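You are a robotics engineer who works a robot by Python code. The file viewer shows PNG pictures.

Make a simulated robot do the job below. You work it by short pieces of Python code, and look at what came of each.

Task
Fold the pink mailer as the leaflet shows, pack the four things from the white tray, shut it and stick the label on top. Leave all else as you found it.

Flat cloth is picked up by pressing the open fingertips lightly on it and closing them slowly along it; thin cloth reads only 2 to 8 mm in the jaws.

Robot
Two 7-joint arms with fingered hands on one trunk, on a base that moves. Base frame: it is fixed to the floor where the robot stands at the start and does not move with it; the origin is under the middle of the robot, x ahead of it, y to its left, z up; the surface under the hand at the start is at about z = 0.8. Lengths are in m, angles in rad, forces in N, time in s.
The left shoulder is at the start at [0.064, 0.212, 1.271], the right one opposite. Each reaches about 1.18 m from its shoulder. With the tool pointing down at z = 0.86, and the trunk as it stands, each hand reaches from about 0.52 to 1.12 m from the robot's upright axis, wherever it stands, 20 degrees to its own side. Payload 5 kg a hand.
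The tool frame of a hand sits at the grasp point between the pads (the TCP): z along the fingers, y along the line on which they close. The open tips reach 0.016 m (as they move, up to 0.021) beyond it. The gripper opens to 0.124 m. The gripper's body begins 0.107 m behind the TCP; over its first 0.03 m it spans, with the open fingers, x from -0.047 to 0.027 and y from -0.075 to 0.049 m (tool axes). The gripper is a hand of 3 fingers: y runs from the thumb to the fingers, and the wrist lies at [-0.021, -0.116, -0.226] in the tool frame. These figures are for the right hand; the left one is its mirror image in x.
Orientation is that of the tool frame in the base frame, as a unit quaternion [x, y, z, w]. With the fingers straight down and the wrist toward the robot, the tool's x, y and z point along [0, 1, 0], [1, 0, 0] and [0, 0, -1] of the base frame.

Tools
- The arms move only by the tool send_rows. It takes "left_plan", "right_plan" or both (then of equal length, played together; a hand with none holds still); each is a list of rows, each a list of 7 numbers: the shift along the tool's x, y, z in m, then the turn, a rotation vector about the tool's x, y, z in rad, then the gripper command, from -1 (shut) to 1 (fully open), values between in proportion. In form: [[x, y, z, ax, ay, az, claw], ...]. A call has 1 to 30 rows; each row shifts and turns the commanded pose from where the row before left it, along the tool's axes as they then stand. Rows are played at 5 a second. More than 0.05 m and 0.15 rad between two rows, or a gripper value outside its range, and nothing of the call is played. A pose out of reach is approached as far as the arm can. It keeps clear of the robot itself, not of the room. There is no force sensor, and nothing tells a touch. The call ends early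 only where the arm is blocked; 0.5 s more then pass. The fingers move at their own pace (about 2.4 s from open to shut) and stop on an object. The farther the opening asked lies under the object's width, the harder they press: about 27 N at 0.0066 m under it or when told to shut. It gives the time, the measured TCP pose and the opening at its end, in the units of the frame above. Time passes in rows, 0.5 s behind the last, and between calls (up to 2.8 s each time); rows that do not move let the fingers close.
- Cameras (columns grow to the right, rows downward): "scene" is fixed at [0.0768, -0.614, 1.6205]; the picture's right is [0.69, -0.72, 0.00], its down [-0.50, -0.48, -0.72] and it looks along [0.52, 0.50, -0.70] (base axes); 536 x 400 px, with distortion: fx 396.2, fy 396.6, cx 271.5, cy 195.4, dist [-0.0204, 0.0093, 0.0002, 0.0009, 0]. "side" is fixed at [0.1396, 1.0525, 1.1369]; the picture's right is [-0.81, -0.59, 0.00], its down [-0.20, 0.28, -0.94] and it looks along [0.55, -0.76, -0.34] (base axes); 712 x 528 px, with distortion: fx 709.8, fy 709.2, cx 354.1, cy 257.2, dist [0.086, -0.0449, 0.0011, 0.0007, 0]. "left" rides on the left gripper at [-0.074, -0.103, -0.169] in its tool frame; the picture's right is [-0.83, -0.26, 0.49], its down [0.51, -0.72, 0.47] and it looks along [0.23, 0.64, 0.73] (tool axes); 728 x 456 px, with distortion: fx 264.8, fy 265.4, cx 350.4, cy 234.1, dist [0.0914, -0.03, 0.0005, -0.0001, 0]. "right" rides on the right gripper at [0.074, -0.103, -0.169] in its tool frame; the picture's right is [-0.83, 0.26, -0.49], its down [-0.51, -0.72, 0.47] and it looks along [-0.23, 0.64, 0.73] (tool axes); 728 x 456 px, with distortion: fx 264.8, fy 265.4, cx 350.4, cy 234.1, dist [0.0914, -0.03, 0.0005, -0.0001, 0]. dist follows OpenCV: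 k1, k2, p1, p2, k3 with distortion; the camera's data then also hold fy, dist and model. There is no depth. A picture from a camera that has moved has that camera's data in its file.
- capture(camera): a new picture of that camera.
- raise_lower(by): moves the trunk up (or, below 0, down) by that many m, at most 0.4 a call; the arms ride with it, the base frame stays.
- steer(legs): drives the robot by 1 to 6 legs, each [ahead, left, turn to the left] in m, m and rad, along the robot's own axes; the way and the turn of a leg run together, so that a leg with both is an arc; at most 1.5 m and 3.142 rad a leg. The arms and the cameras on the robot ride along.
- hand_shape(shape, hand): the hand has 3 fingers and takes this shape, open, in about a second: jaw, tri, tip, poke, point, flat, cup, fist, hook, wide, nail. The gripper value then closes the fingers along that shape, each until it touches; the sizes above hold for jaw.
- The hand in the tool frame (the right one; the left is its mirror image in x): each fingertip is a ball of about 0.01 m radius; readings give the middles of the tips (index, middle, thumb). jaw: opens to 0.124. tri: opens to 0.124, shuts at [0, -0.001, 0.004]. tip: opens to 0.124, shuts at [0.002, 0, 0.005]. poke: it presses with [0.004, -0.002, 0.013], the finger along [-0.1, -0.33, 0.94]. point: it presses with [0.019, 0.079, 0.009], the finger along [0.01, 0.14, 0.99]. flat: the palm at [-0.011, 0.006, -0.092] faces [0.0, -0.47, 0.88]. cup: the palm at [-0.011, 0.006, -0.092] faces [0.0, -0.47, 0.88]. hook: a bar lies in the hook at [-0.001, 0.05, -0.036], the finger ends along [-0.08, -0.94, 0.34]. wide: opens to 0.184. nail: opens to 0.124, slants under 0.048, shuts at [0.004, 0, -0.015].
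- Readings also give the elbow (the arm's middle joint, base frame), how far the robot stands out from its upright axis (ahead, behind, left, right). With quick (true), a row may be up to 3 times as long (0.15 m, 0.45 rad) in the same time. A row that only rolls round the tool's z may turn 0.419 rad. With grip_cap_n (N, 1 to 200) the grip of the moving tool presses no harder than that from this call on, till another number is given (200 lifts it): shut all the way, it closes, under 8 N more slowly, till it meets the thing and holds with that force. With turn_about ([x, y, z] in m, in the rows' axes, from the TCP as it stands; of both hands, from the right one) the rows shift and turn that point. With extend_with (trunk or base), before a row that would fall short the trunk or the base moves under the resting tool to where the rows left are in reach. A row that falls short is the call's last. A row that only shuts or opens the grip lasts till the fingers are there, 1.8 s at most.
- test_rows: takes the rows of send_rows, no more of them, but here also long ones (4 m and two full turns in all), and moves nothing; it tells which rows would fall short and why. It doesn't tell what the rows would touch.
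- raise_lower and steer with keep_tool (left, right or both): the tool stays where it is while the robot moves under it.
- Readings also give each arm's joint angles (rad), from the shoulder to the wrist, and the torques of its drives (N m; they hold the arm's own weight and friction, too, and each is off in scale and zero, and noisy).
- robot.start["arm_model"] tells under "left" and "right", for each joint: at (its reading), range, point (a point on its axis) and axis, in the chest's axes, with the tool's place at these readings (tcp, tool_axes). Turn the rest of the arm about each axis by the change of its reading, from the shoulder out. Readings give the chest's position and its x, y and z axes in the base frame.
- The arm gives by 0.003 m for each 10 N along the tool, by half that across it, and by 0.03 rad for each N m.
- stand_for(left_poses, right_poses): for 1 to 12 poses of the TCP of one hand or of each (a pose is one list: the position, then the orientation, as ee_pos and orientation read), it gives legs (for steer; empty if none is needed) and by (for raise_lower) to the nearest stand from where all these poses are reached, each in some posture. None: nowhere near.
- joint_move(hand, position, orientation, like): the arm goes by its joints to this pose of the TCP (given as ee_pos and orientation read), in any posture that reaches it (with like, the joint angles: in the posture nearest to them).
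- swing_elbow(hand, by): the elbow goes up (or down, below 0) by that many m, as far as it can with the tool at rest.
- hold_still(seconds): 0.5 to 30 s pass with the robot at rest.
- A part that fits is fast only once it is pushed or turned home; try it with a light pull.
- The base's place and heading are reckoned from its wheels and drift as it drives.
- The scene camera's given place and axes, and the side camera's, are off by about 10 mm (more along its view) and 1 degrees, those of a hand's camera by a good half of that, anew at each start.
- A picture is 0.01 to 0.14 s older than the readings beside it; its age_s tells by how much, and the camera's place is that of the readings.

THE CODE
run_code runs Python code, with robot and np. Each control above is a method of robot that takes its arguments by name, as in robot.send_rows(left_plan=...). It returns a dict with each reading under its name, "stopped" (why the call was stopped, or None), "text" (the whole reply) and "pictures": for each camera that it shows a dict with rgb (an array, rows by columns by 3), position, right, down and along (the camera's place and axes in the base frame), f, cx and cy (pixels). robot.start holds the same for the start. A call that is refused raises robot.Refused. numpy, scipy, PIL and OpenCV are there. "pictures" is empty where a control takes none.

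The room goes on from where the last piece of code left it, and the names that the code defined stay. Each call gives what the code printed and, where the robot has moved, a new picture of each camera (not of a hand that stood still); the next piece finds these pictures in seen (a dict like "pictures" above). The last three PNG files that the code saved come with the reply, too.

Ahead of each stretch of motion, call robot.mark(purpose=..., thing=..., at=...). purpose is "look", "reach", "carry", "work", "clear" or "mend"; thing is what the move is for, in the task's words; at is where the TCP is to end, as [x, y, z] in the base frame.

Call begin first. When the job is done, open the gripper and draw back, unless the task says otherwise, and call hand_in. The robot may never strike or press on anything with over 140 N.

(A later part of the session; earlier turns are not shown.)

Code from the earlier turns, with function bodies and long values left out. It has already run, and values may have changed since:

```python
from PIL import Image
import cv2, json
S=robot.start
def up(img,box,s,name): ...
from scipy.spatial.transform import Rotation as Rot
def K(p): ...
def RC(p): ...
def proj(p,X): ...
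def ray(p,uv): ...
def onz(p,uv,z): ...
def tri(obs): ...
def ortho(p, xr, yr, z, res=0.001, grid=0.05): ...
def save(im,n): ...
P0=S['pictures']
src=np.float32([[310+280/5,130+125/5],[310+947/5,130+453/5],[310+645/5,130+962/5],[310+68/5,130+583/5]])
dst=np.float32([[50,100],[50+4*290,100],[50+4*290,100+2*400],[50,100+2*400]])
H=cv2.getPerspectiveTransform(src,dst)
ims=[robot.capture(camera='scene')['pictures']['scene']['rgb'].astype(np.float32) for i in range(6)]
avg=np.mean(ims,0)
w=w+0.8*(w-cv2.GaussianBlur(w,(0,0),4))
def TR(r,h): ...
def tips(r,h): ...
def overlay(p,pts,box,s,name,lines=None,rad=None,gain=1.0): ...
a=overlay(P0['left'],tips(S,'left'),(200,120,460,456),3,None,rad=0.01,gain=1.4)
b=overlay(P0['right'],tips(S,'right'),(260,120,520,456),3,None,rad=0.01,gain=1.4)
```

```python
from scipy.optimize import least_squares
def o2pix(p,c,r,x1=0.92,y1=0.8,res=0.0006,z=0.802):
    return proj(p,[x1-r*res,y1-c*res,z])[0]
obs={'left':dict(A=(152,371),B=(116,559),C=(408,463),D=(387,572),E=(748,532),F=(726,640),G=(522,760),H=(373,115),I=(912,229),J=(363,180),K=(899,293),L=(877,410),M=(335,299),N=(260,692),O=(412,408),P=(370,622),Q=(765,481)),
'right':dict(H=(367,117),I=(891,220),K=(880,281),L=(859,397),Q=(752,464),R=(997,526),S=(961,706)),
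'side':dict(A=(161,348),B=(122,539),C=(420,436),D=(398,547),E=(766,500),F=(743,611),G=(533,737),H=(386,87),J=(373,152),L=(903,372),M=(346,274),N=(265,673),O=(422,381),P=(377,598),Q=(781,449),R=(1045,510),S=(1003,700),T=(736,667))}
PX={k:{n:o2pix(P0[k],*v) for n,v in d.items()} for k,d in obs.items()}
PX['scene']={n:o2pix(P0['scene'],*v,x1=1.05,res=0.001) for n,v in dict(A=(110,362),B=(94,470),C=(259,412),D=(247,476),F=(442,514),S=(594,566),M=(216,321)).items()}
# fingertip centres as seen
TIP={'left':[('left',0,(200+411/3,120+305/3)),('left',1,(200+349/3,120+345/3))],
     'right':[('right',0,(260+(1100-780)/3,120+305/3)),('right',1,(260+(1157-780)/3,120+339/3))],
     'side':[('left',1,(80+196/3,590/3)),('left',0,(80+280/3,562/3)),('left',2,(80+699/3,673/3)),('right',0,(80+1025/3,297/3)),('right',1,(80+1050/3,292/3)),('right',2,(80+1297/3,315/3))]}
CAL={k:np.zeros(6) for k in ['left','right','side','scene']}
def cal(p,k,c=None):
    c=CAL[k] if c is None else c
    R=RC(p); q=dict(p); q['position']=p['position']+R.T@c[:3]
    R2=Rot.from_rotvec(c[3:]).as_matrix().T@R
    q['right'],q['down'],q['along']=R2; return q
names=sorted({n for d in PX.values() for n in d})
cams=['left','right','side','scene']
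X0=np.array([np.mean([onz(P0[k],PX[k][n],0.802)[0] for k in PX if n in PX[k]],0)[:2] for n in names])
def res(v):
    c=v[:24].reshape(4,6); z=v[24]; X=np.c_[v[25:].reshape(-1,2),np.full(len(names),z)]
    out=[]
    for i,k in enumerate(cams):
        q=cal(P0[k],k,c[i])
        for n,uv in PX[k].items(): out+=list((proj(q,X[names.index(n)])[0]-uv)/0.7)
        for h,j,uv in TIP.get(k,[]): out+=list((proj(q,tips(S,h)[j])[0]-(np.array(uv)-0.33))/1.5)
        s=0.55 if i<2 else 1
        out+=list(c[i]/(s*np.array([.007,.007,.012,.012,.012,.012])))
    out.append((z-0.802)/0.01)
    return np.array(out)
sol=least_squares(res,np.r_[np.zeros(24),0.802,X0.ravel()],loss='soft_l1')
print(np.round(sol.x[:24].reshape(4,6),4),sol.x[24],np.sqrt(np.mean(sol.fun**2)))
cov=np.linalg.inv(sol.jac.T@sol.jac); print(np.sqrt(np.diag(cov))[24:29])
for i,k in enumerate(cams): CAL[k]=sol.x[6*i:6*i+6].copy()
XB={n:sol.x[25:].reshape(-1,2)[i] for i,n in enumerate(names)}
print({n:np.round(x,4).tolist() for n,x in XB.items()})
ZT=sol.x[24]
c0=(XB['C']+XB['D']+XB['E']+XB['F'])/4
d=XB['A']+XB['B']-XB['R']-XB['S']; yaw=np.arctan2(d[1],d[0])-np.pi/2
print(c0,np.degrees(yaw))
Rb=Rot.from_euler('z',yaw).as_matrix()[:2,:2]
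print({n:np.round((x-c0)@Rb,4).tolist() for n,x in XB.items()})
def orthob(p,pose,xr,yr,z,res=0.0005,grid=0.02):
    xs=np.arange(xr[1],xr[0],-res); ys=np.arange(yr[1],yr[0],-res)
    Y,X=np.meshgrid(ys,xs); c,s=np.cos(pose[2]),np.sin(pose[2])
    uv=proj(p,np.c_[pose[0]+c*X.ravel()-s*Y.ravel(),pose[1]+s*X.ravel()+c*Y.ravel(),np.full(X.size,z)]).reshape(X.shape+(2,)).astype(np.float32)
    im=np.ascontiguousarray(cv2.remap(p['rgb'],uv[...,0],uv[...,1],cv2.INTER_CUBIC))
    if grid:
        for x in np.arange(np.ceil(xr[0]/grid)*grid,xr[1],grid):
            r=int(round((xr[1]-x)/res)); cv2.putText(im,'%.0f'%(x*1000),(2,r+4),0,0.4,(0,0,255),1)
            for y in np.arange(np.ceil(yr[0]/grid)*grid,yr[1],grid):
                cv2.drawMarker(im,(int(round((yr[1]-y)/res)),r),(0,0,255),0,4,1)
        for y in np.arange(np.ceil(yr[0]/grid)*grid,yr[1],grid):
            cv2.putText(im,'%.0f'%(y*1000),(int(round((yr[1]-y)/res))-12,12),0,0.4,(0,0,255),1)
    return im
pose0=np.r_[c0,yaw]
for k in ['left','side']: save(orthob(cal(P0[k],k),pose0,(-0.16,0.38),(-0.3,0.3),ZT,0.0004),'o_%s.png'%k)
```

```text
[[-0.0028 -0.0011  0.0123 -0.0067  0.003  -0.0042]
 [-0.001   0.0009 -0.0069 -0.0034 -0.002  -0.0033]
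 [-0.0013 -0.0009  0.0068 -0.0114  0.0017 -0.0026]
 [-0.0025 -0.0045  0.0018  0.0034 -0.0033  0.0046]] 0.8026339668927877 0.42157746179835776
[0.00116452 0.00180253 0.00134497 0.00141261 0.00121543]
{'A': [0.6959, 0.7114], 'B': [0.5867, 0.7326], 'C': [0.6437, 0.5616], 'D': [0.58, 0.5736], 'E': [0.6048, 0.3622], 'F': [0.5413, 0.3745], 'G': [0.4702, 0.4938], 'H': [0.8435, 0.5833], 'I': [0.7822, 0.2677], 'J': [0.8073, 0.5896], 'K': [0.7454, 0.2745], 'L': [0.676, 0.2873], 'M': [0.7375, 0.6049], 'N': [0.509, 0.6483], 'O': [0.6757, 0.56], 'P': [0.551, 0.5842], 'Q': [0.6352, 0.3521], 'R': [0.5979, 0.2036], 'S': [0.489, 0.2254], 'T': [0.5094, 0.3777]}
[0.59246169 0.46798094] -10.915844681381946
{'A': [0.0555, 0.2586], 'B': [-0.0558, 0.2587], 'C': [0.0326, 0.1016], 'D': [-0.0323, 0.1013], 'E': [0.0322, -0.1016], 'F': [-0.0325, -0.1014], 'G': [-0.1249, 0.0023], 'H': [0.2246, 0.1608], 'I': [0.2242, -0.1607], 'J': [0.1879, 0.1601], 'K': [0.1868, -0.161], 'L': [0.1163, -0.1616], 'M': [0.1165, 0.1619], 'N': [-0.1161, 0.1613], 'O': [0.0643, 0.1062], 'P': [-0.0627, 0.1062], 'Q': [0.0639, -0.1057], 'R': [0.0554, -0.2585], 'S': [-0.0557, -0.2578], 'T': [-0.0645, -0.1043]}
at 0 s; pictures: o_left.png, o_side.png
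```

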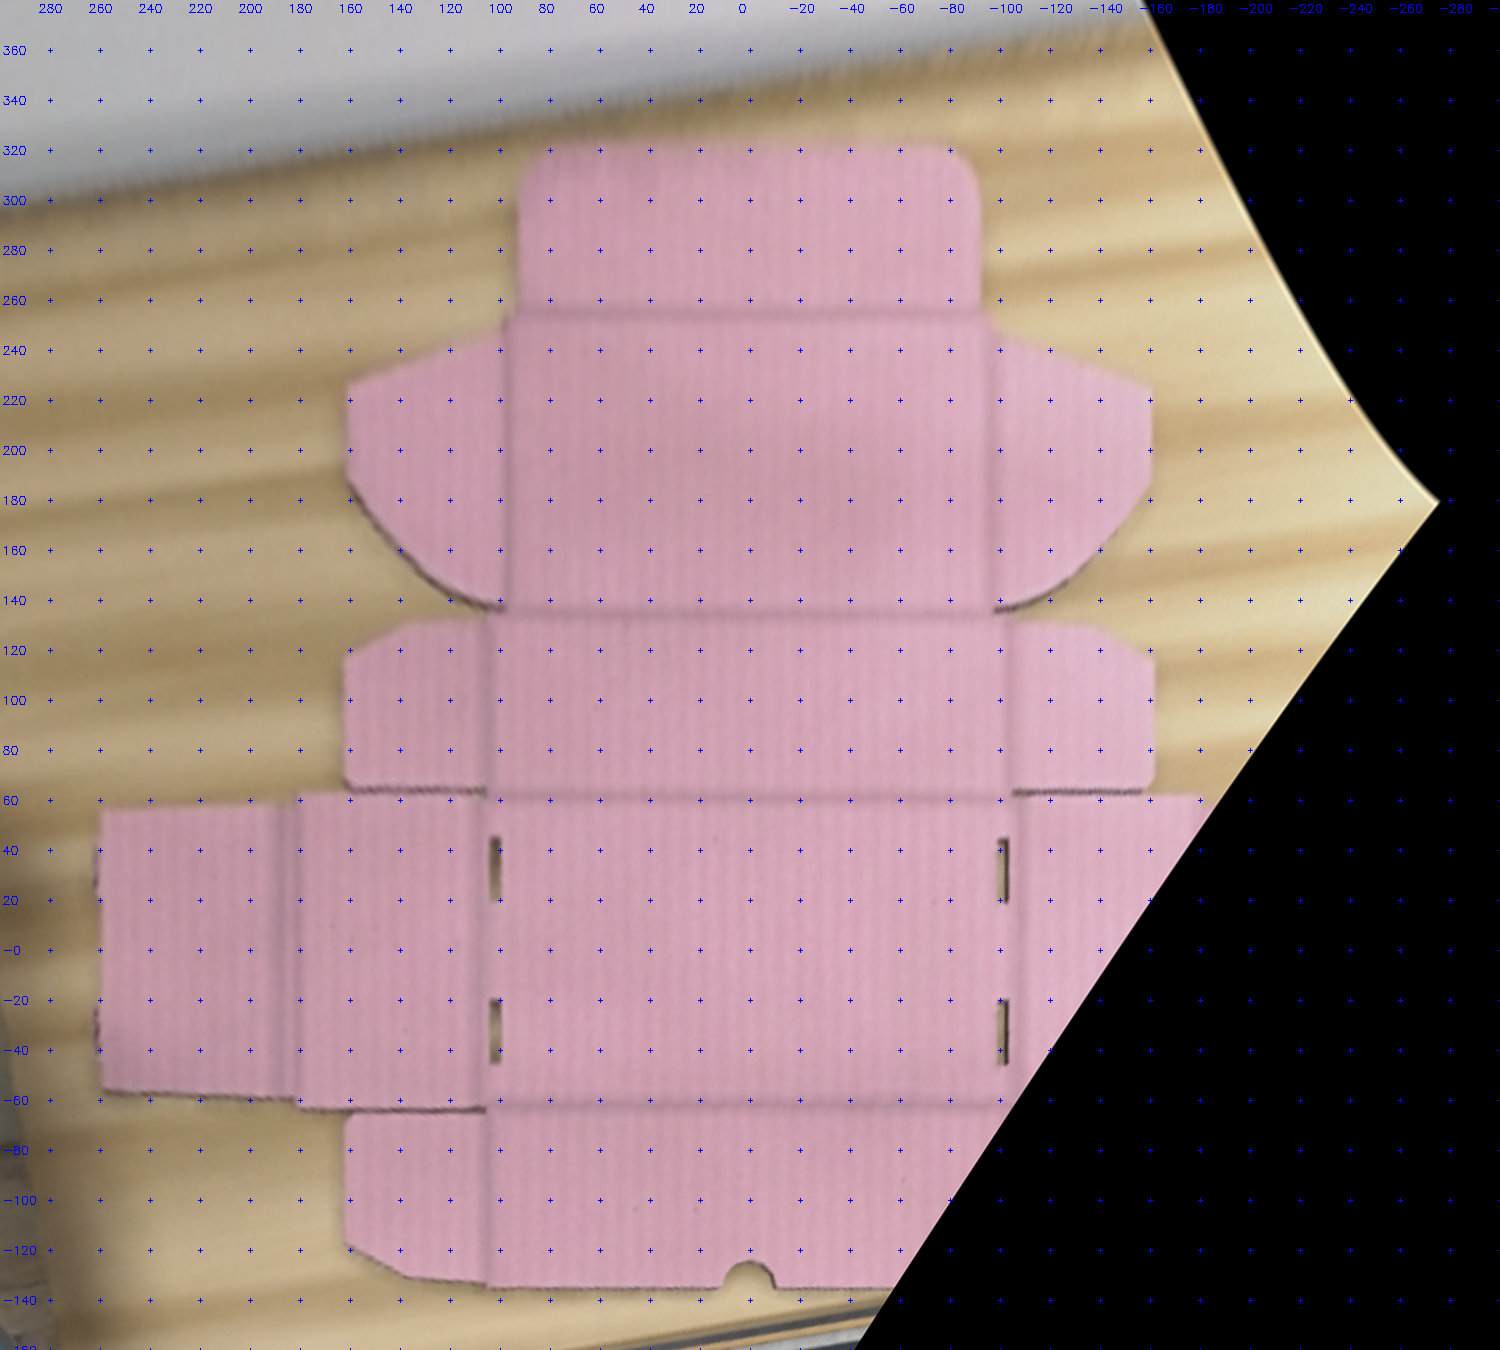

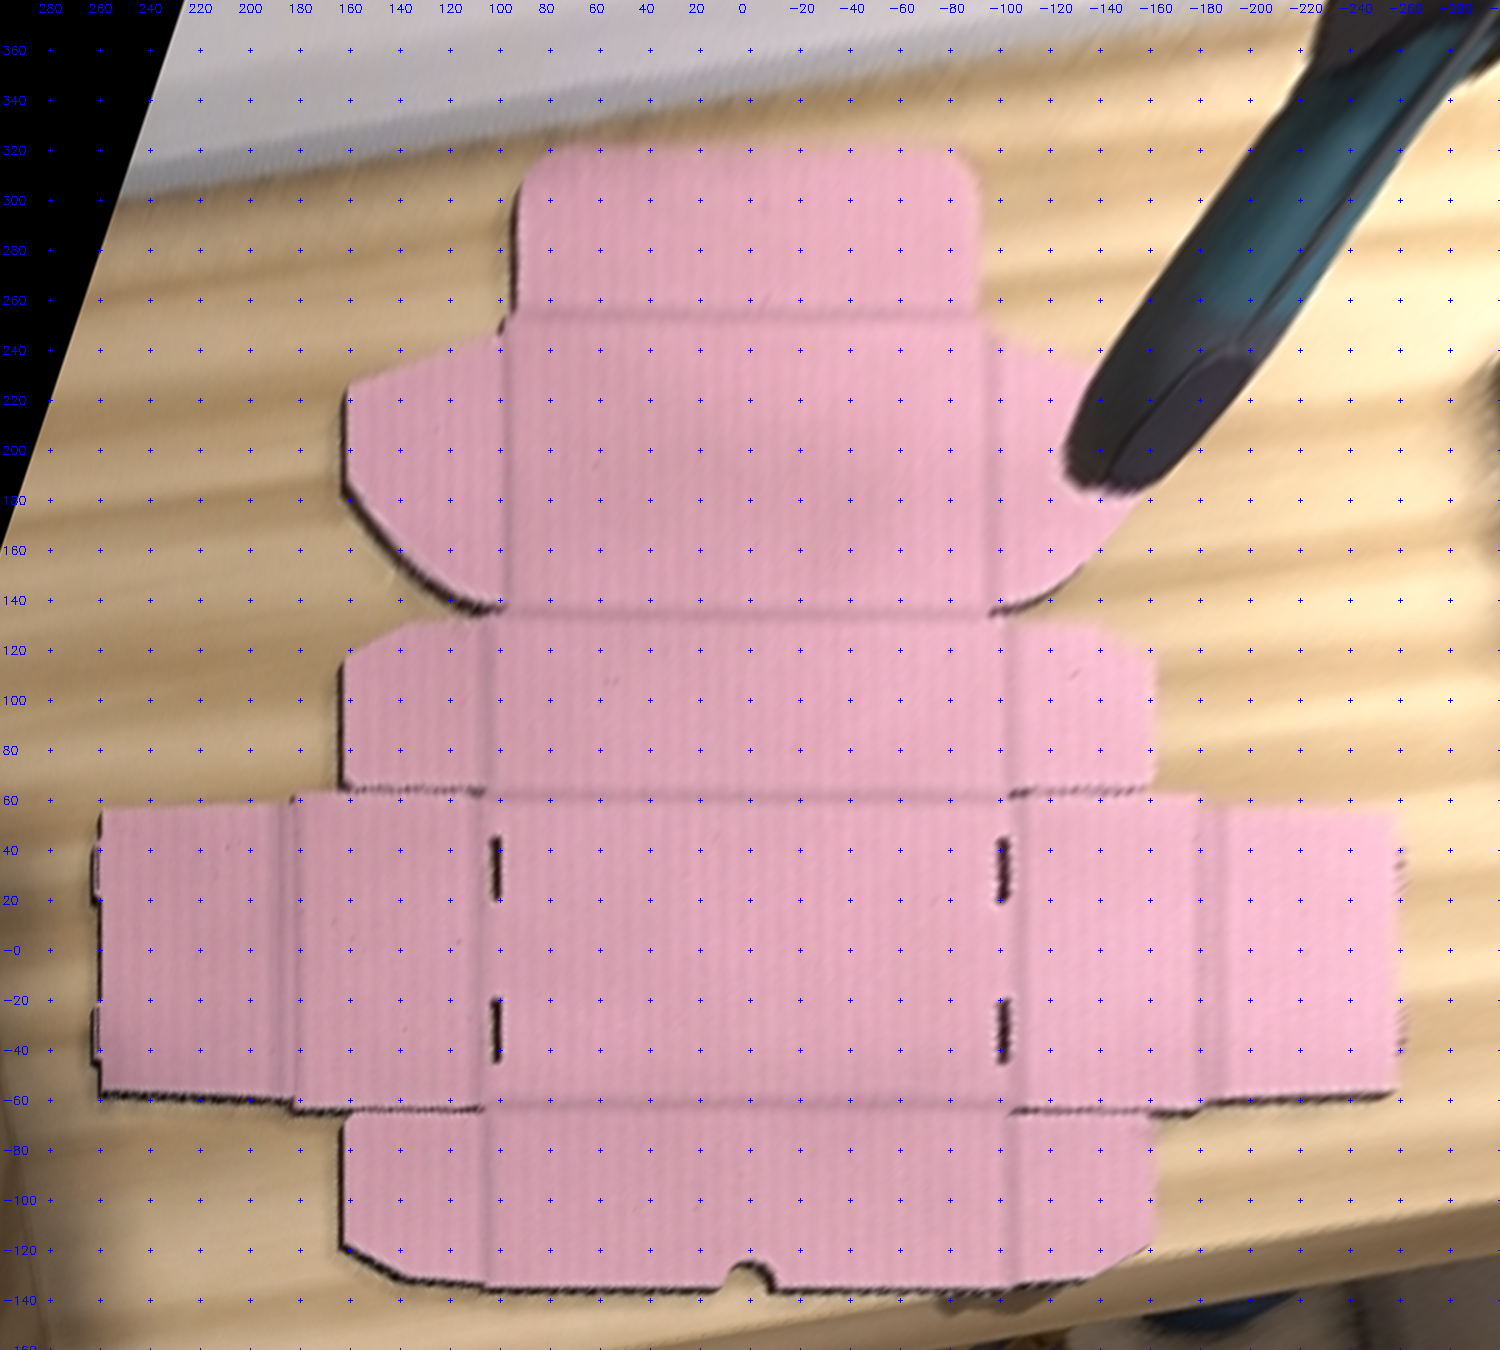

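```python
C0={k:cal(P0[k],k) for k in cams}
overlay(C0['scene'],None,(100,0,536,200),3,'s1.png',gain=1.3)
# wall / table edges
print('wall',onz(C0['left'],[(323,163),(440,85),(545,8)],0.8))
print('corner',onz(C0['left'],[(398,391),(600,322),(720,272)],0.8))
print('side',onz(C0['side'],[(235,500),(500,312),(660,190),(10,287),(300,187)],0.8))
# finger joints of the left hand, from the side picture, on planes of the tool frame
p,R=TR(S,'left')
def ontool(cam,uv,p,R,x):
    d=ray(cam,uv)[0]@R; o=(cam['position']-p)@R
    return o+d*(x-o[0])/d[0]
f=lambda c,r:(80+c/3-0.33,r/3-0.33)
for n,uv,x in [('mid tip',f(196,590),0.016),('mid dip',f(168,510),0.016),('mid pip',f(158,365),0.016),('mid base',f(240,175),0.016),('knuckle',f(195,145),0.016),
               ('th tip',f(699,673),0),('th ip',f(675,553),0),('th mp',f(633,348),0),('th base',f(578,90),0),('nail lo',f(735,712),0),('nail hi',f(730,667),0),('palm',f(440,200),-0.01)]:
    print(n,np.round(ontool(C0['side'],uv,p,R,x),4))
ims=[robot.capture(camera='side')['pictures']['side']['rgb'].astype(np.float32) for i in range(5)]
q=dict(C0['side']); q['rgb']=np.mean(ims,0).astype(np.uint8)
a=overlay(q,None,(270,150,350,250),9,None,gain=1.8); b=overlay(q,None,(105,120,205,220),9,None,gain=1.8)
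save(np.hstack([a,b]),'s2.png')
print(robot.test_rows(right_plan=[[0,0,0.05,0,0,0,1],[0.1,0,0,0,0,-0.5,1]])['text'])
```

```text
wall [[0.94384551 0.76070176 0.8       ]
 [0.92752828 0.46630477 0.8       ]
 [0.93234014 0.25808866 0.8       ]]
corner [[0.45356199 0.76618705 0.8       ]
 [0.44477913 0.54599952 0.8       ]
 [0.4464998  0.44442315 0.8       ]]
side [[ 0.45116638  0.76385111  0.8       ]
 [ 0.43424845  0.36816779  0.8       ]
 [ 0.42865447 -0.27183145  0.8       ]
 [ 0.93705318  0.64663694  0.8       ]
 [ 0.95861255  0.08737479  0.8       ]]
mid tip [0.016  0.0725 0.0052]
mid dip [ 0.016   0.0797 -0.0136]
mid pip [ 0.016   0.0773 -0.0487]
mid base [ 0.016   0.0416 -0.0938]
knuckle [ 0.016   0.0556 -0.0993]
th tip [ 0.     -0.0718  0.0027]
th ip [ 0.     -0.0658 -0.0227]
th mp [ 0.     -0.0559 -0.0645]
th base [ 0.     -0.0435 -0.1141]
nail lo [ 0.     -0.0814  0.0095]
nail hi [ 0.     -0.0802 -0.0003]
palm [-0.01    0.0074 -0.0889]
every row is in reach
right fingertips at the last pose, as now bent (base frame): [[0.695, 0.223, 0.93], [0.708, 0.202, 0.929], [0.574, 0.147, 0.932]]
at 0 s; pictures: scene, side, s1.png, s2.png
```

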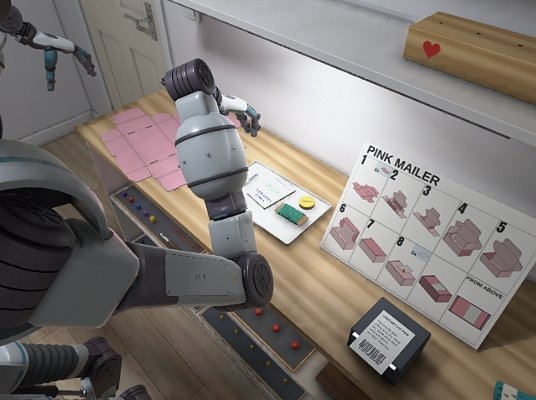

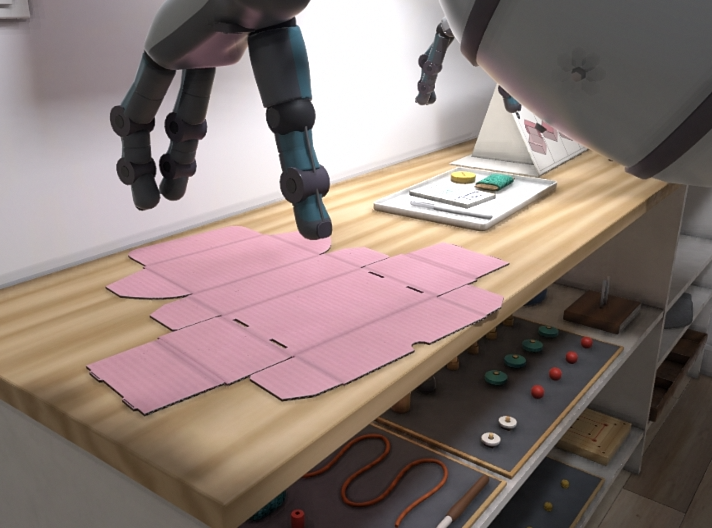

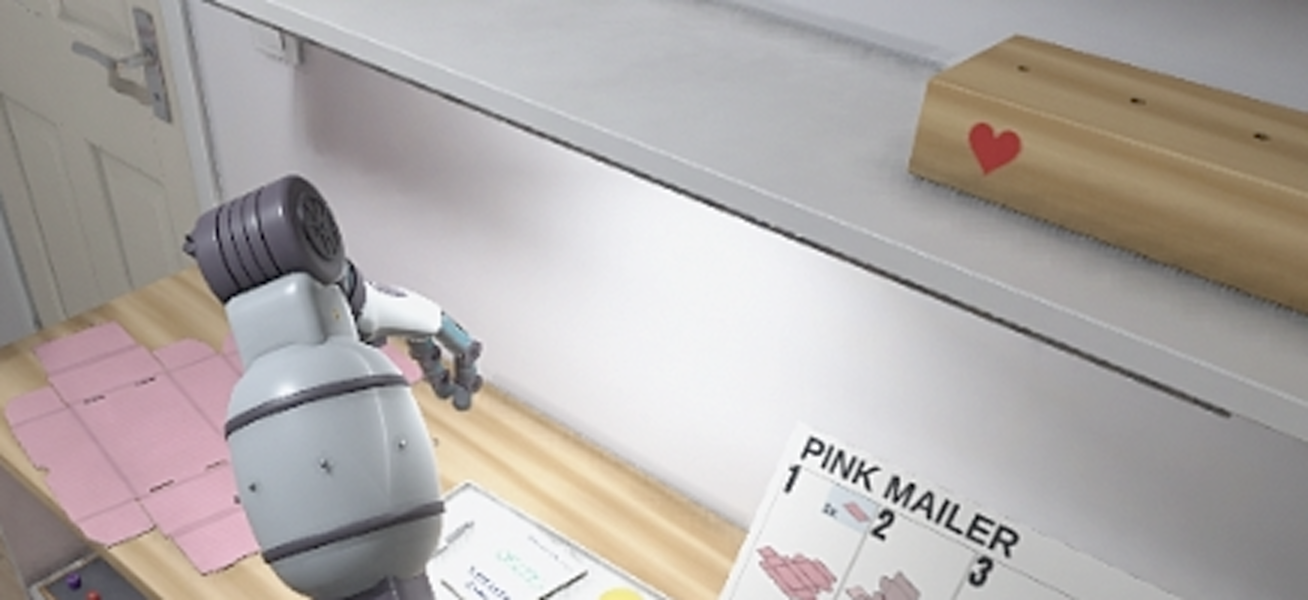

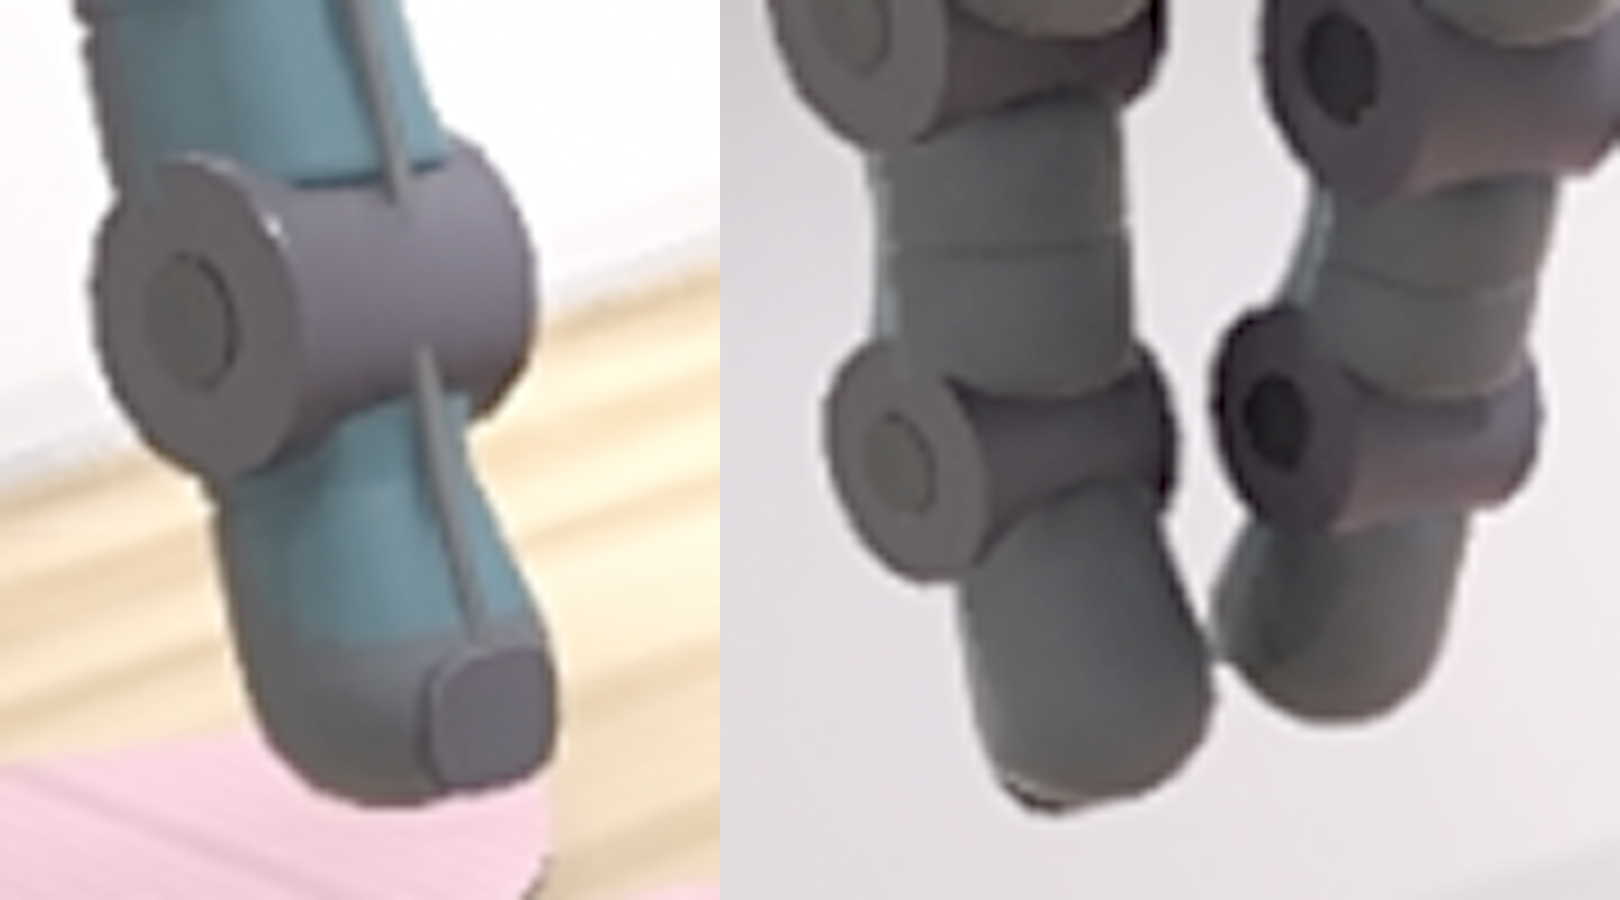

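```python
def onx(p,uv,x):
    d=ray(p,uv); t=(x-p['position'][0])/d[:,0]; return p['position']+d*t[:,None]
sb=onx(C0['scene'],[(100+900/3,68/3),(100+700/3,8/3)],0.945); print(sb)
print(onz(C0['scene'],[(100+600/3,135/3),(100+1200/3,372/3),(100+300/3,12/3)],sb[0,2]))
AM=S['arm_model']
def fk(h,q,full=False):
    m=AM[h]; R=np.eye(3); t=np.zeros(3); pts=[]; axs=[]
    for i in range(7):
        a=np.array(m['axis'][i]); a=a/np.linalg.norm(a); c=np.array(m['point'][i])
        pts.append(R@c+t); axs.append(R@a)
        Ri=Rot.from_rotvec(a*(q[i]-m['at'][i])).as_matrix()
        t=t+R@(c-Ri@c); R=R@Ri
    p=R@np.array(m['tcp'])+t; Rt=R@np.array(m['tool_axes']).T
    return (p,Rt,np.array(pts),np.array(axs)) if full else (p,Rt)
def chest(r): return np.array(r['chest position']),np.array(r['chest axes']).T
def chest_at(x,y,th,r=S):
    c,Rc=chest(S); Rz=Rot.from_euler('z',th).as_matrix()
    return Rz@c+[x,y,0],Rz@Rc
def ikstep(h,q,p,R,ch,it=30,center=0.02):
    c,Rc=ch; pl=Rc.T@(p-c); Rl=Rc.T@R
    rg=np.array(AM[h]['range']); q=np.array(q,float)
    for k in range(it):
        pp,RR,pts,axs=fk(h,q,True)
        e=np.r_[pl-pp,0.3*Rot.from_matrix(Rl@RR.T).as_rotvec()]
        J=np.r_[np.cross(axs,pp-pts).T,0.3*axs.T]
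        Jp=J.T@np.linalg.inv(J@J.T+1e-4*np.eye(6))
        s=(q-rg.mean(1))/(rg[:,1]-rg[:,0])*2
        dq=Jp@e-(np.eye(7)-Jp@J)@(center*s**5*5)
        dq*=min(1,0.3/np.abs(dq).max())
        q=np.clip(q+dq,rg[:,0],rg[:,1])
    pp,RR,pts,axs=fk(h,q,True)
    err=np.linalg.norm(pl-pp)+0.3*np.linalg.norm(Rot.from_matrix(Rl@RR.T).as_rotvec())
    marg=np.min(np.minimum(q-rg[:,0],rg[:,1]-q))
    return q,err,marg,c+Rc@pts[3]
RD=np.array([[0,1,0],[1,0,0],[0,0,-1.]]).T
def ori(yaw,pitch=0,roll=0):
    # yaw: heading of tool y (deg, to the left); pitch>0: fingers swing toward tool +y; roll about the heading
    return (Rot.from_euler('z',yaw,degrees=True)*Rot.from_euler('x',roll,degrees=True)*Rot.from_euler('y',-pitch,degrees=True)).as_matrix()@RD
print(np.round(ori(0,20),2))
def bw(X,pose=None):
    pose=pose0 if pose is None else pose
    X=np.asarray(X,float); c,s=np.cos(pose[2]),np.sin(pose[2])
    return X@np.array([[c,s,0],[-s,c,0],[0,0,1]])+[pose[0],pose[1],0.8]
tests={'right':[((-0.13,0,0),-11,15),((-0.13,0,0),20,15),((0,-0.25,0),79,15),((0,-0.1,0.16),79,0),((0,-0.1,0.02),79,0),((0.28,-0.09,0),79,15),((0.1,-0.09,0.2),79,0),((0,0.1,0.05),60,0)],
       'left':[((0,0.25,0),-101,15),((0,0.1,0.16),-101,0),((0,0.1,0.02),-101,0),((0.0,0.05,0),-60,0),((0.28,0.09,0),-101,15),((0,-0.05,0.03),-70,0)]}
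for st in [(0,0,0),(-0.1,0.3,0),(-0.1,0.45,0),(-0.15,0.45,-0.19),(-0.1,0.55,-0.19)]:
    print(st)
    for h in tests:
        out=[]
        for X,y,pi in tests[h]:
            q,err,marg,el=ikstep(h,AM[h]['at'],bw(X),ori(y,pi),chest_at(*st),it=80)
            out.append('%.3f/%.2f/%s'%(err,marg,np.round(el,2)))
        print(h,' '.join(out))
```

```text
[[ 0.945      -0.18492304  1.28147272]
 [ 0.945       0.0046109   1.28301026]]
[[ 0.6967678  -0.09816872  1.28147272]
 [ 0.68698806 -0.50884753  1.28147272]
 [ 0.71435957  0.24927726  1.28147272]]
[[ 0.    0.94  0.34]
 [ 1.    0.    0.  ]
 [ 0.    0.34 -0.94]]
(0, 0, 0)
right 0.165/0.00/[0.26 0.01 0.89] 0.000/0.06/[ 0.29 -0.02  0.89] 0.000/0.65/[ 0.35 -0.34  0.91] 0.000/0.40/[ 0.51 -0.18  1.09] 0.000/0.39/[ 0.45 -0.17  1.  ] 0.000/0.21/[ 0.48 -0.09  1.06] 0.000/0.37/[ 0.52 -0.16  1.14] 0.074/0.00/[0.45 0.01 1.1 ]
left 0.047/0.00/[0.4  0.54 1.16] 0.000/0.32/[0.21 0.66 1.18] 0.000/0.41/[0.22 0.64 1.11] 0.000/0.77/[0.12 0.63 1.04] 0.127/0.00/[0.49 0.42 1.18] 0.000/0.73/[0.13 0.63 1.05]
(-0.1, 0.3, 0)
right 0.000/0.29/[0.07 0.17 0.81] 0.000/0.50/[0.16 0.03 0.84] 0.000/0.74/[ 0.17 -0.2   0.95] 0.000/0.73/[ 0.35 -0.11  1.06] 0.000/0.83/[ 0.3  -0.09  0.98] 0.000/0.21/[0.41 0.11 1.11] 0.000/0.69/[ 0.38 -0.07  1.1 ] 0.000/0.51/[0.37 0.07 1.01]
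left 0.000/0.32/[0.26 0.82 1.06] 0.000/0.51/[0.26 0.86 1.13] 0.000/0.57/[0.24 0.84 1.05] 0.000/0.80/[0.17 0.83 0.98] 0.120/0.30/[0.41 0.61 1.11] 0.000/0.74/[0.22 0.8  0.99]
(-0.1, 0.45, 0)
right 0.000/0.38/[0.02 0.22 0.8 ] 0.000/0.31/[0.1  0.05 0.85] 0.000/0.82/[ 0.12 -0.1   0.97] 0.000/0.67/[ 0.28 -0.06  1.06] 0.000/0.78/[ 0.24 -0.04  0.99] 0.001/0.16/[0.42 0.19 1.12] 0.000/0.65/[ 0.33 -0.02  1.1 ] 0.000/0.75/[0.32 0.1  0.98]
left 0.000/0.48/[0.26 0.95 1.02] 0.000/0.59/[0.31 0.95 1.11] 0.000/0.65/[0.29 0.92 1.03] 0.000/0.77/[0.23 0.91 0.95] 0.105/0.39/[0.41 0.7  1.09] 0.000/0.78/[0.28 0.86 0.97]
(-0.15, 0.45, -0.19)
right 0.000/0.47/[0.02 0.2  0.82] 0.000/0.50/[0.06 0.07 0.86] 0.000/0.76/[ 0.11 -0.06  0.97] 0.000/0.69/[ 0.24 -0.02  1.08] 0.000/0.78/[0.2  0.01 1.  ] 0.101/0.39/[0.31 0.17 1.08] 0.000/0.63/[0.29 0.04 1.13] 0.000/0.51/[0.27 0.13 1.02]
left 0.000/0.46/[0.26 0.93 1.03] 0.000/0.57/[0.3  0.93 1.11] 0.000/0.64/[0.28 0.91 1.04] 0.000/0.80/[0.22 0.9  0.97] 0.119/0.30/[0.4  0.68 1.11] 0.000/0.80/[0.27 0.86 0.98]
(-0.1, 0.55, -0.19)
right 0.000/0.35/[-0.    0.23  0.81] 0.000/0.33/[0.03 0.09 0.87] 0.000/0.70/[ 0.09 -0.01  0.98] 0.000/0.67/[0.22 0.01 1.08] 0.000/0.75/[0.19 0.03 1.  ] 0.060/0.00/[0.38 0.26 1.15] 0.000/0.60/[0.29 0.05 1.12] 0.000/0.71/[0.27 0.15 0.99]
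left 0.000/0.59/[0.28 1.03 1.  ] 0.000/0.64/[0.37 1.   1.09] 0.000/0.70/[0.33 0.98 1.01] 0.000/0.70/[0.28 0.96 0.95] 0.069/0.32/[0.45 0.73 1.1 ] 0.000/0.74/[0.33 0.9  0.96]
at 0 s; pictures: none, as the robot has not moved
```

```python
print('room corner',onz(C0['left'],[(210,385),(205,450),(300,335)],0.0))
a=ortho(C0['side'],(0.40,0.50),(0.0,0.8),0.8006,0.0005,0.02); b=ortho(C0['left'],(0.40,0.50),(0.0,0.8),0.8006,0.0005,0.02); c=ortho(C0['scene'],(0.40,0.50),(0.0,0.8),0.8006,0.0005,0.02); d=ortho(C0['scene'],(0.40,0.50),(-0.7,0.1),0.8006,0.0005,0.02)
save(np.vstack([a,b,c,d]),'s1.png')
pz=np.array([0.48,0.47,0])
tests={'right':[((0.15,-0.21,0.03),90,13,0),((0.03,-0.21,0.09),90,5,0),((-0.2,-0.12,0.0),45,13,0),((0,-0.1,0.16),90,0,0),((0,-0.1,0.02),90,0,0),((-0.04,-0.25,0),90,30,0),((0.25,-0.6,0.01),0,0,0),((0.2,-0.42,0.01),90,0,0),((0.0,0.0,0.03),0,0,0)],
       'left':[((0.07,0,0.01),-101,0,25),((-0.04,0,0.01),-90,0,25),((0,0.1,0.16),-90,0,0),((0,0.1,0.02),-90,0,0),((-0.04,0.25,0),-90,30,0),((-0.2,0.12,0.0),-45,13,0)]}
print(np.round(ori(-90,0,25),2))
for st in [(-0.12,0.35,0),(-0.18,0.35,0),(-0.18,0.45,0),(-0.25,0.4,0)]:
    print(st)
    for h in tests:
        out=[]
        for X,y,pi,ro in tests[h]:
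            q,err,marg,el=ikstep(h,AM[h]['at'],bw(X,pz),ori(y,pi,ro),chest_at(*st),it=80)
            out.append('%.3f/%.2f/%s'%(err,marg,np.round(el,2)))
        print(h,' '.join(out))
```

```text
room corner [[0.97303432 2.08740733 0.        ]
 [0.68561812 2.08277893 0.        ]
 [0.97711403 1.45481276 0.        ]]
[[ 0.91  0.    0.42]
 [ 0.   -1.    0.  ]
 [ 0.42  0.   -0.91]]
(-0.12, 0.35, 0)
right 0.000/0.73/[ 0.25 -0.1   0.99] 0.000/0.66/[ 0.21 -0.17  1.02] 0.000/0.04/[-0.01 -0.17  0.91] 0.000/0.56/[ 0.29 -0.12  1.06] 0.000/0.67/[ 0.24 -0.1   0.98] 0.000/0.72/[ 0.06 -0.17  0.92] 0.000/0.91/[ 0.17 -0.17  0.98] 0.000/0.58/[ 0.27 -0.14  1.05] 0.000/0.24/[0.19 0.09 0.86]
left 0.000/0.65/[0.15 0.86 0.96] 0.000/0.33/[0.05 0.88 0.93] 0.000/0.57/[0.16 0.95 1.1 ] 0.000/0.67/[0.13 0.93 1.02] 0.000/0.48/[0.02 0.92 0.97] 0.000/0.10/[-0.24  0.82  0.91]
(-0.18, 0.35, 0)
right 0.000/0.68/[ 0.23 -0.05  1.01] 0.000/0.71/[ 0.19 -0.14  1.03] 0.000/0.14/[-0.03 -0.16  0.9 ] 0.000/0.70/[ 0.25 -0.09  1.07] 0.000/0.78/[ 0.21 -0.08  0.99] 0.000/0.77/[ 0.05 -0.15  0.92] 0.000/0.94/[ 0.17 -0.13  1.  ] 0.000/0.53/[ 0.26 -0.08  1.07] 0.000/0.32/[0.18 0.08 0.9 ]
left 0.000/0.82/[0.13 0.84 0.97] 0.000/0.47/[0.04 0.87 0.94] 0.000/0.63/[0.14 0.93 1.1 ] 0.000/0.69/[0.11 0.9  1.02] 0.000/0.45/[0.02 0.91 0.97] 0.000/0.20/[-0.24  0.85  0.91]
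(-0.18, 0.45, 0)
right 0.000/0.60/[0.22 0.   1.02] 0.000/0.67/[ 0.15 -0.09  1.04] 0.000/0.12/[-0.09 -0.13  0.97] 0.000/0.67/[ 0.21 -0.06  1.08] 0.000/0.75/[ 0.17 -0.04  1.  ] 0.000/0.64/[ 0.03 -0.08  0.94] 0.000/0.86/[ 0.18 -0.05  1.03] 0.000/0.44/[0.27 0.01 1.1 ] 0.000/0.36/[0.15 0.1  0.9 ]
left 0.000/0.82/[0.17 0.88 0.95] 0.000/0.48/[0.09 0.91 0.92] 0.000/0.67/[0.19 0.98 1.09] 0.000/0.73/[0.15 0.96 1.  ] 0.000/0.56/[0.02 0.98 0.94] 0.000/0.13/[-0.2   0.92  0.88]
(-0.25, 0.4, 0)
right 0.000/0.58/[0.21 0.04 1.05] 0.000/0.65/[ 0.14 -0.08  1.04] 0.000/0.26/[-0.09 -0.13  0.92] 0.000/0.66/[ 0.19 -0.04  1.08] 0.000/0.74/[ 0.16 -0.02  1.01] 0.000/0.64/[ 0.03 -0.08  0.94] 0.000/0.56/[ 0.19 -0.03  1.07] 0.037/0.00/[0.27 0.08 1.17] 0.000/0.44/[0.13 0.09 0.93]
left 0.000/0.88/[0.12 0.83 0.98] 0.000/0.64/[0.04 0.88 0.94] 0.000/0.62/[0.14 0.92 1.1 ] 0.000/0.68/[0.11 0.89 1.02] 0.000/0.46/[0.02 0.92 0.96] 0.000/0.29/[-0.21  0.9   0.89]
at 0 s; pictures: s1.png
```

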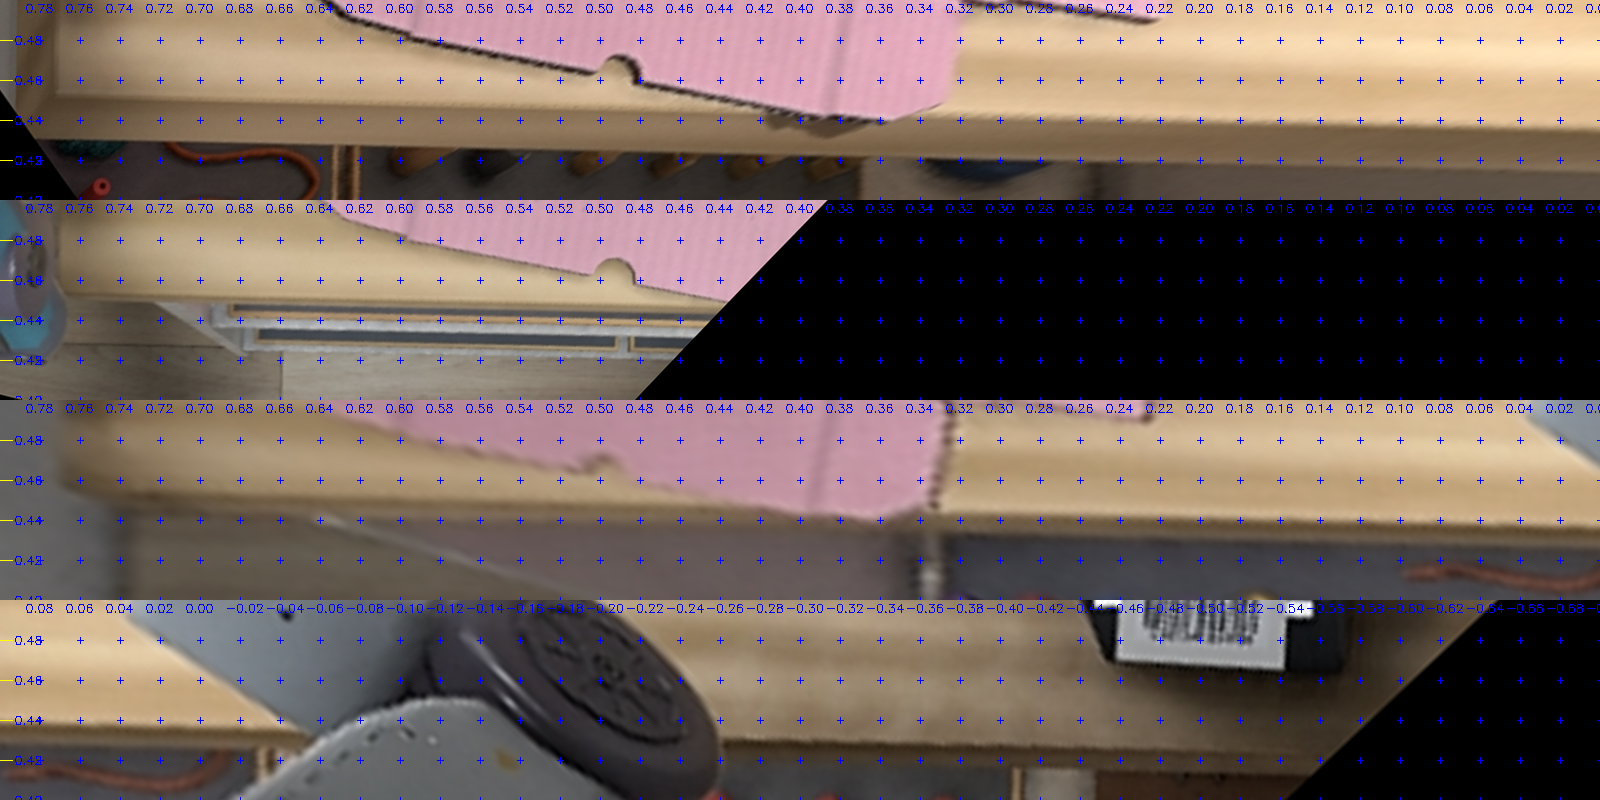

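```python
HIST=[]
def show(r,keys=('ee_pos','orientation','grip_width','fingertips','joint angles','elbow')):
    print('t',r['time'],'stopped',r['stopped'])
    for h in ['left','right']:
        print(h,r[h+'_shape'],*[r[h+'_'+k] for k in keys])
robot.mark(purpose='reach',thing='pink mailer',at=[0.4911,0.7121,0.9981])
r=robot.steer(legs=[[-0.18,0.35,0]],keep_tool='both')
print(r['text']); LAST=r; HIST.append(r)
```

```text
time: 8.7
left_ee_pos: [0.4937, 0.7085, 0.998]
left_orientation: [0.708, 0.706, 0.0, 0.001]
left_grip_width: 0.1239
left_shape: jaw
left_fingertips: [[-0.0088, 0.0713, 0.0041], [0.0158, 0.0706, 0.0053], [0.0002, -0.0713, 0.0021]]
left_joint angles: [0.852, 0.895, -0.197, 2.096, 0.782, -1.564, 0.522]
left_joint torques: [26.58, 27.38, 13.72, 6.68, -0.1, 1.46, -0.02]
left_elbow: [0.0441, 0.9265, 1.008]
right_ee_pos: [0.6365, 0.0774, 0.9849]
right_orientation: [0.709, 0.706, 0.0, 0.0]
right_grip_width: 0.1237
right_shape: jaw
right_fingertips: [[0.009, 0.0707, 0.004], [-0.0154, 0.0726, 0.0047], [0.0005, -0.0723, 0.0019]]
right_joint angles: [1.108, 0.485, -0.298, 1.752, 0.475, -1.63, 0.347]
right_joint torques: [36.84, 6.55, 6.76, 10.17, -0.26, 1.67, -0.58]
right_elbow: [0.1801, -0.0813, 0.9594]
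trunk travel left (down, up): [-0.463, 0.101]
robot x, y, heading: [-0.1799, 0.3464, -0.005]
stands out: [0.912, 0.26, 0.678, 0.514]
chest position: [-0.1334, 0.3468, 1.2784]
chest axes: [[0.9109, -0.0034, -0.4127], [0.0036, 1.0, -0.0002], [0.4127, -0.0013, 0.9109]]
at 9 s; pictures: scene, right, left, side
```

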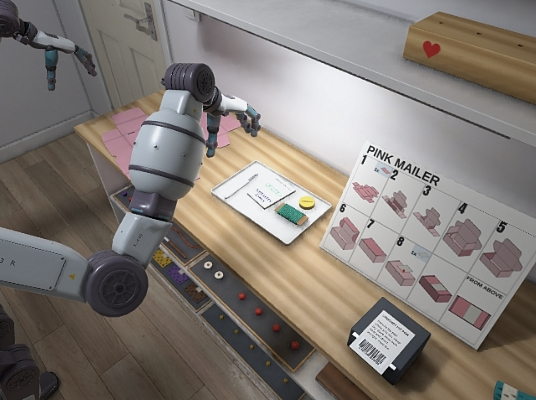

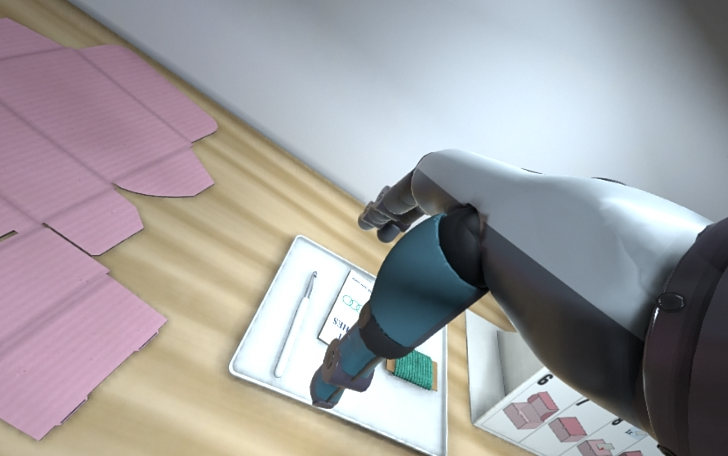

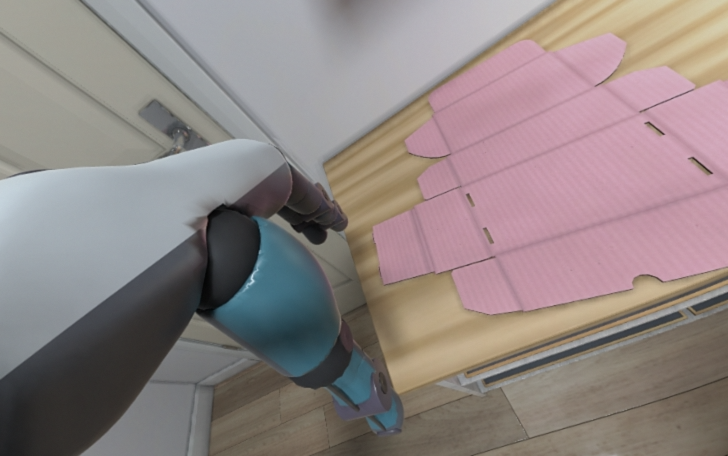

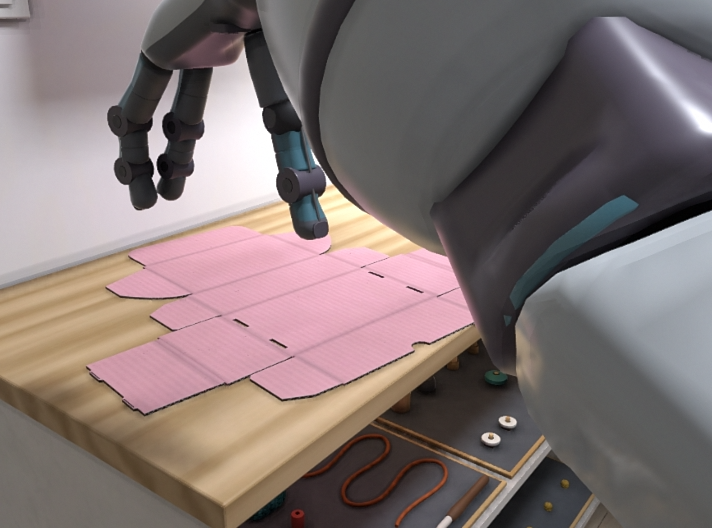

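```python
P1=dict(seen)
def track(pa,pb,k,z=0.8026,region=None):
    ga=cv2.cvtColor(pa['rgb'],cv2.COLOR_RGB2GRAY); gb=cv2.cvtColor(pb['rgb'],cv2.COLOR_RGB2GRAY)
    m=np.zeros_like(ga); cv2.fillPoly(m,[np.int32(region)],255)
    f=cv2.goodFeaturesToTrack(ga,40,0.03,10,mask=m)
    g,st,e=cv2.calcOpticalFlowPyrLK(ga,gb,f,None,winSize=(21,21),maxLevel=2)
    return onz(cal(pa,k),f[st==1],z),onz(cal(pb,k),g[st==1],z)
a1,b1=track(P0['left'],P1['left'],'left',region=[(365,220),(410,120),(520,35),(630,25),(720,80),(720,200),(650,295),(470,320),(380,290)])
a2,b2=track(P0['right'],P1['right'],'right',region=[(5,20),(225,110),(175,330),(30,450),(5,420)])
A=np.r_[a1,a2][:,:2];B=np.r_[b1,b2][:,:2]
def rs(v): return ((A@Rot.from_euler('z',v[2]).as_matrix()[:2,:2].T+v[:2]-B)/0.0003).ravel()
s=least_squares(rs,[0,0,0],loss='soft_l1'); print(s.x,np.median(np.abs(s.fun))*0.3,(b1-a1).mean(0),(b2-a2).mean(0))
WT=s.x.copy()   # start world -> reading frame
def w2r(X):
    X=np.asarray(X,float); return X@Rot.from_euler('z',WT[2]).as_matrix().T+[WT[0],WT[1],0]
def C(k,p=None):
    p=(seen[k] if p is None else p); q=cal(p,k)
    if k in('side','scene'):
        Rz=Rot.from_euler('z',WT[2]).as_matrix()
        q['position']=w2r(q['position'])
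        for a in('right','down','along'): q[a]=Rz@q[a]
    return q
pose1=np.r_[w2r([pose0[0],pose0[1],0])[:2],pose0[2]+WT[2]]; print(pose1)
e0=w2r([0.4362,0,0.8]); e1=w2r([0.4362+0.0226*0.77,0.77,0.8])
def xedge(y): return e0[0]+(y-e0[1])*(e1[0]-e0[0])/(e1[1]-e0[1])
TYAW=-np.arctan2(e1[0]-e0[0],e1[1]-e0[1]); print(xedge(0.47),np.degrees(TYAW))
ZTAB=0.8005; TH=0.002
# blank model: name -> (parent, hinge point, hinge axis (fold up positive), outline in the flat)
def mir(P): return [(x,-y) for x,y in P]
PAN={}
PAN['base']=(None,None,None,[(-.0615,-.108),(.0615,-.108),(.0615,.108),(-.0615,.108)])
PAN['front']=('base',(-.0615,0),(0,1),[(-.0615,.1045),(-.135,.1045),(-.135,.011),(-.128,.008),(-.1245,0),(-.128,-.008),(-.135,-.011),(-.135,-.1045),(-.0615,-.1045)])
PAN['back']=('base',(.0615,0),(0,-1),[(.0615,.1045),(.135,.1045),(.135,-.1045),(.0615,-.1045)])
PAN['lid']=('back',(.135,0),(0,-1),[(.135,.097),(.2545,.097),(.2545,-.097),(.135,-.097)])
PAN['tuck']=('lid',(.2545,0),(0,-1),[(.2545,.092),(.303,.092),(.317,.086),(.323,.072),(.323,-.072),(.317,-.086),(.303,-.092),(.2545,-.092)])
ear=[(.0645,.1045),(.0645,.158),(.069,.162),(.1165,.162),(.1305,.138),(.1325,.1045)]
dust=[(.137,.097),(.139,.109),(.147,.124),(.163,.142),(.1875,.161),(.2245,.161),(.248,.097)]
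for s_,sg in(('L',1),('R',-1)):
    m=(lambda P:P) if sg>0 else mir
    PAN['eb'+s_]=('back',(0,sg*.1045),(sg,0),m(ear))
    PAN['ef'+s_]=('front',(0,sg*.1045),(sg,0),m([(-x,y) for x,y in ear]))
    PAN['dust'+s_]=('lid',(0,sg*.097),(sg,0),m(dust))
    PAN['side'+s_]=('base',(0,sg*.108),(sg,0),m([(-.0625,.108),(-.0625,.181),(.0625,.181),(.0625,.108)]))
    PAN['spine'+s_]=('side'+s_,(0,sg*.181),(sg,0),m([(-.0595,.181),(-.0595,.1875),(.0595,.1875),(.0595,.181)]))
    PAN['inner'+s_]=('spine'+s_,(0,sg*.1875),(sg,0),m([(-.0595,.1875),(-.0557,.2587),(.0557,.2587),(.0595,.1875)]))
def frames(st):
    # st: dict with x,y,yaw(deg), optional z,tilt(deg, back up),roll and the crease angles (deg)
    F={}
    R=(Rot.from_euler('z',st['yaw'],degrees=True)*Rot.from_euler('y',-st.get('tilt',0),degrees=True)*Rot.from_euler('x',st.get('roll',0),degrees=True)).as_matrix()
    F['base']=(R,np.array([st['x'],st['y'],ZTAB+TH/2+st.get('z',0)]))
    for n,(par,hp,ax,ol) in PAN.items():
        if par is None: continue
        Rp,tp=F[par]; Rh=Rot.from_rotvec(np.radians(st.get(n,0))*np.array([ax[0],ax[1],0.])).as_matrix(); c=np.array([hp[0],hp[1],0.])
        F[n]=(Rp@Rh,tp+Rp@(c-Rh@c))
    return F
def pt(st,n,x,y,z=0,F=None):
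    R,t=(F or frames(st))[n]; return R@np.array([x,y,z])+t
def outlines(st,only=None):
    F=frames(st); L=[]
    for n,(par,hp,ax,ol) in PAN.items():
        if only and n not in only: continue
        R,t=F[n]; P=np.c_[np.array(ol+[ol[0]]),np.zeros(len(ol)+1)]; L.append(P@R.T+t)
    return L
ST=dict(x=pose1[0],y=pose1[1],yaw=np.degrees(pose1[2]))
def view(k,st=None,box=None,s=2,name=None,pts=None,gain=1.0,p=None,rad=None,only=None):
    q=C(k,p); H_,W_=q['rgb'].shape[:2]
    return overlay(q,pts,box or (0,0,W_,H_),s,name or 'v_%s.png'%k,outlines(st,only) if st else None,rad=rad,gain=gain)
view('left',ST); view('right',ST); view('side',ST);
```

```text
[ 0.00136042 -0.0066303   0.00453952] 0.6798373379793555 [-0.0009363 -0.0089468  0.       ] [ 0.00371503 -0.00414656  0.        ]
[ 0.59169159  0.4640353  -0.18597791]
0.44612743595983306 -1.034568705972857
at 9 s; pictures: v_left.png, v_right.png, v_side.png
```

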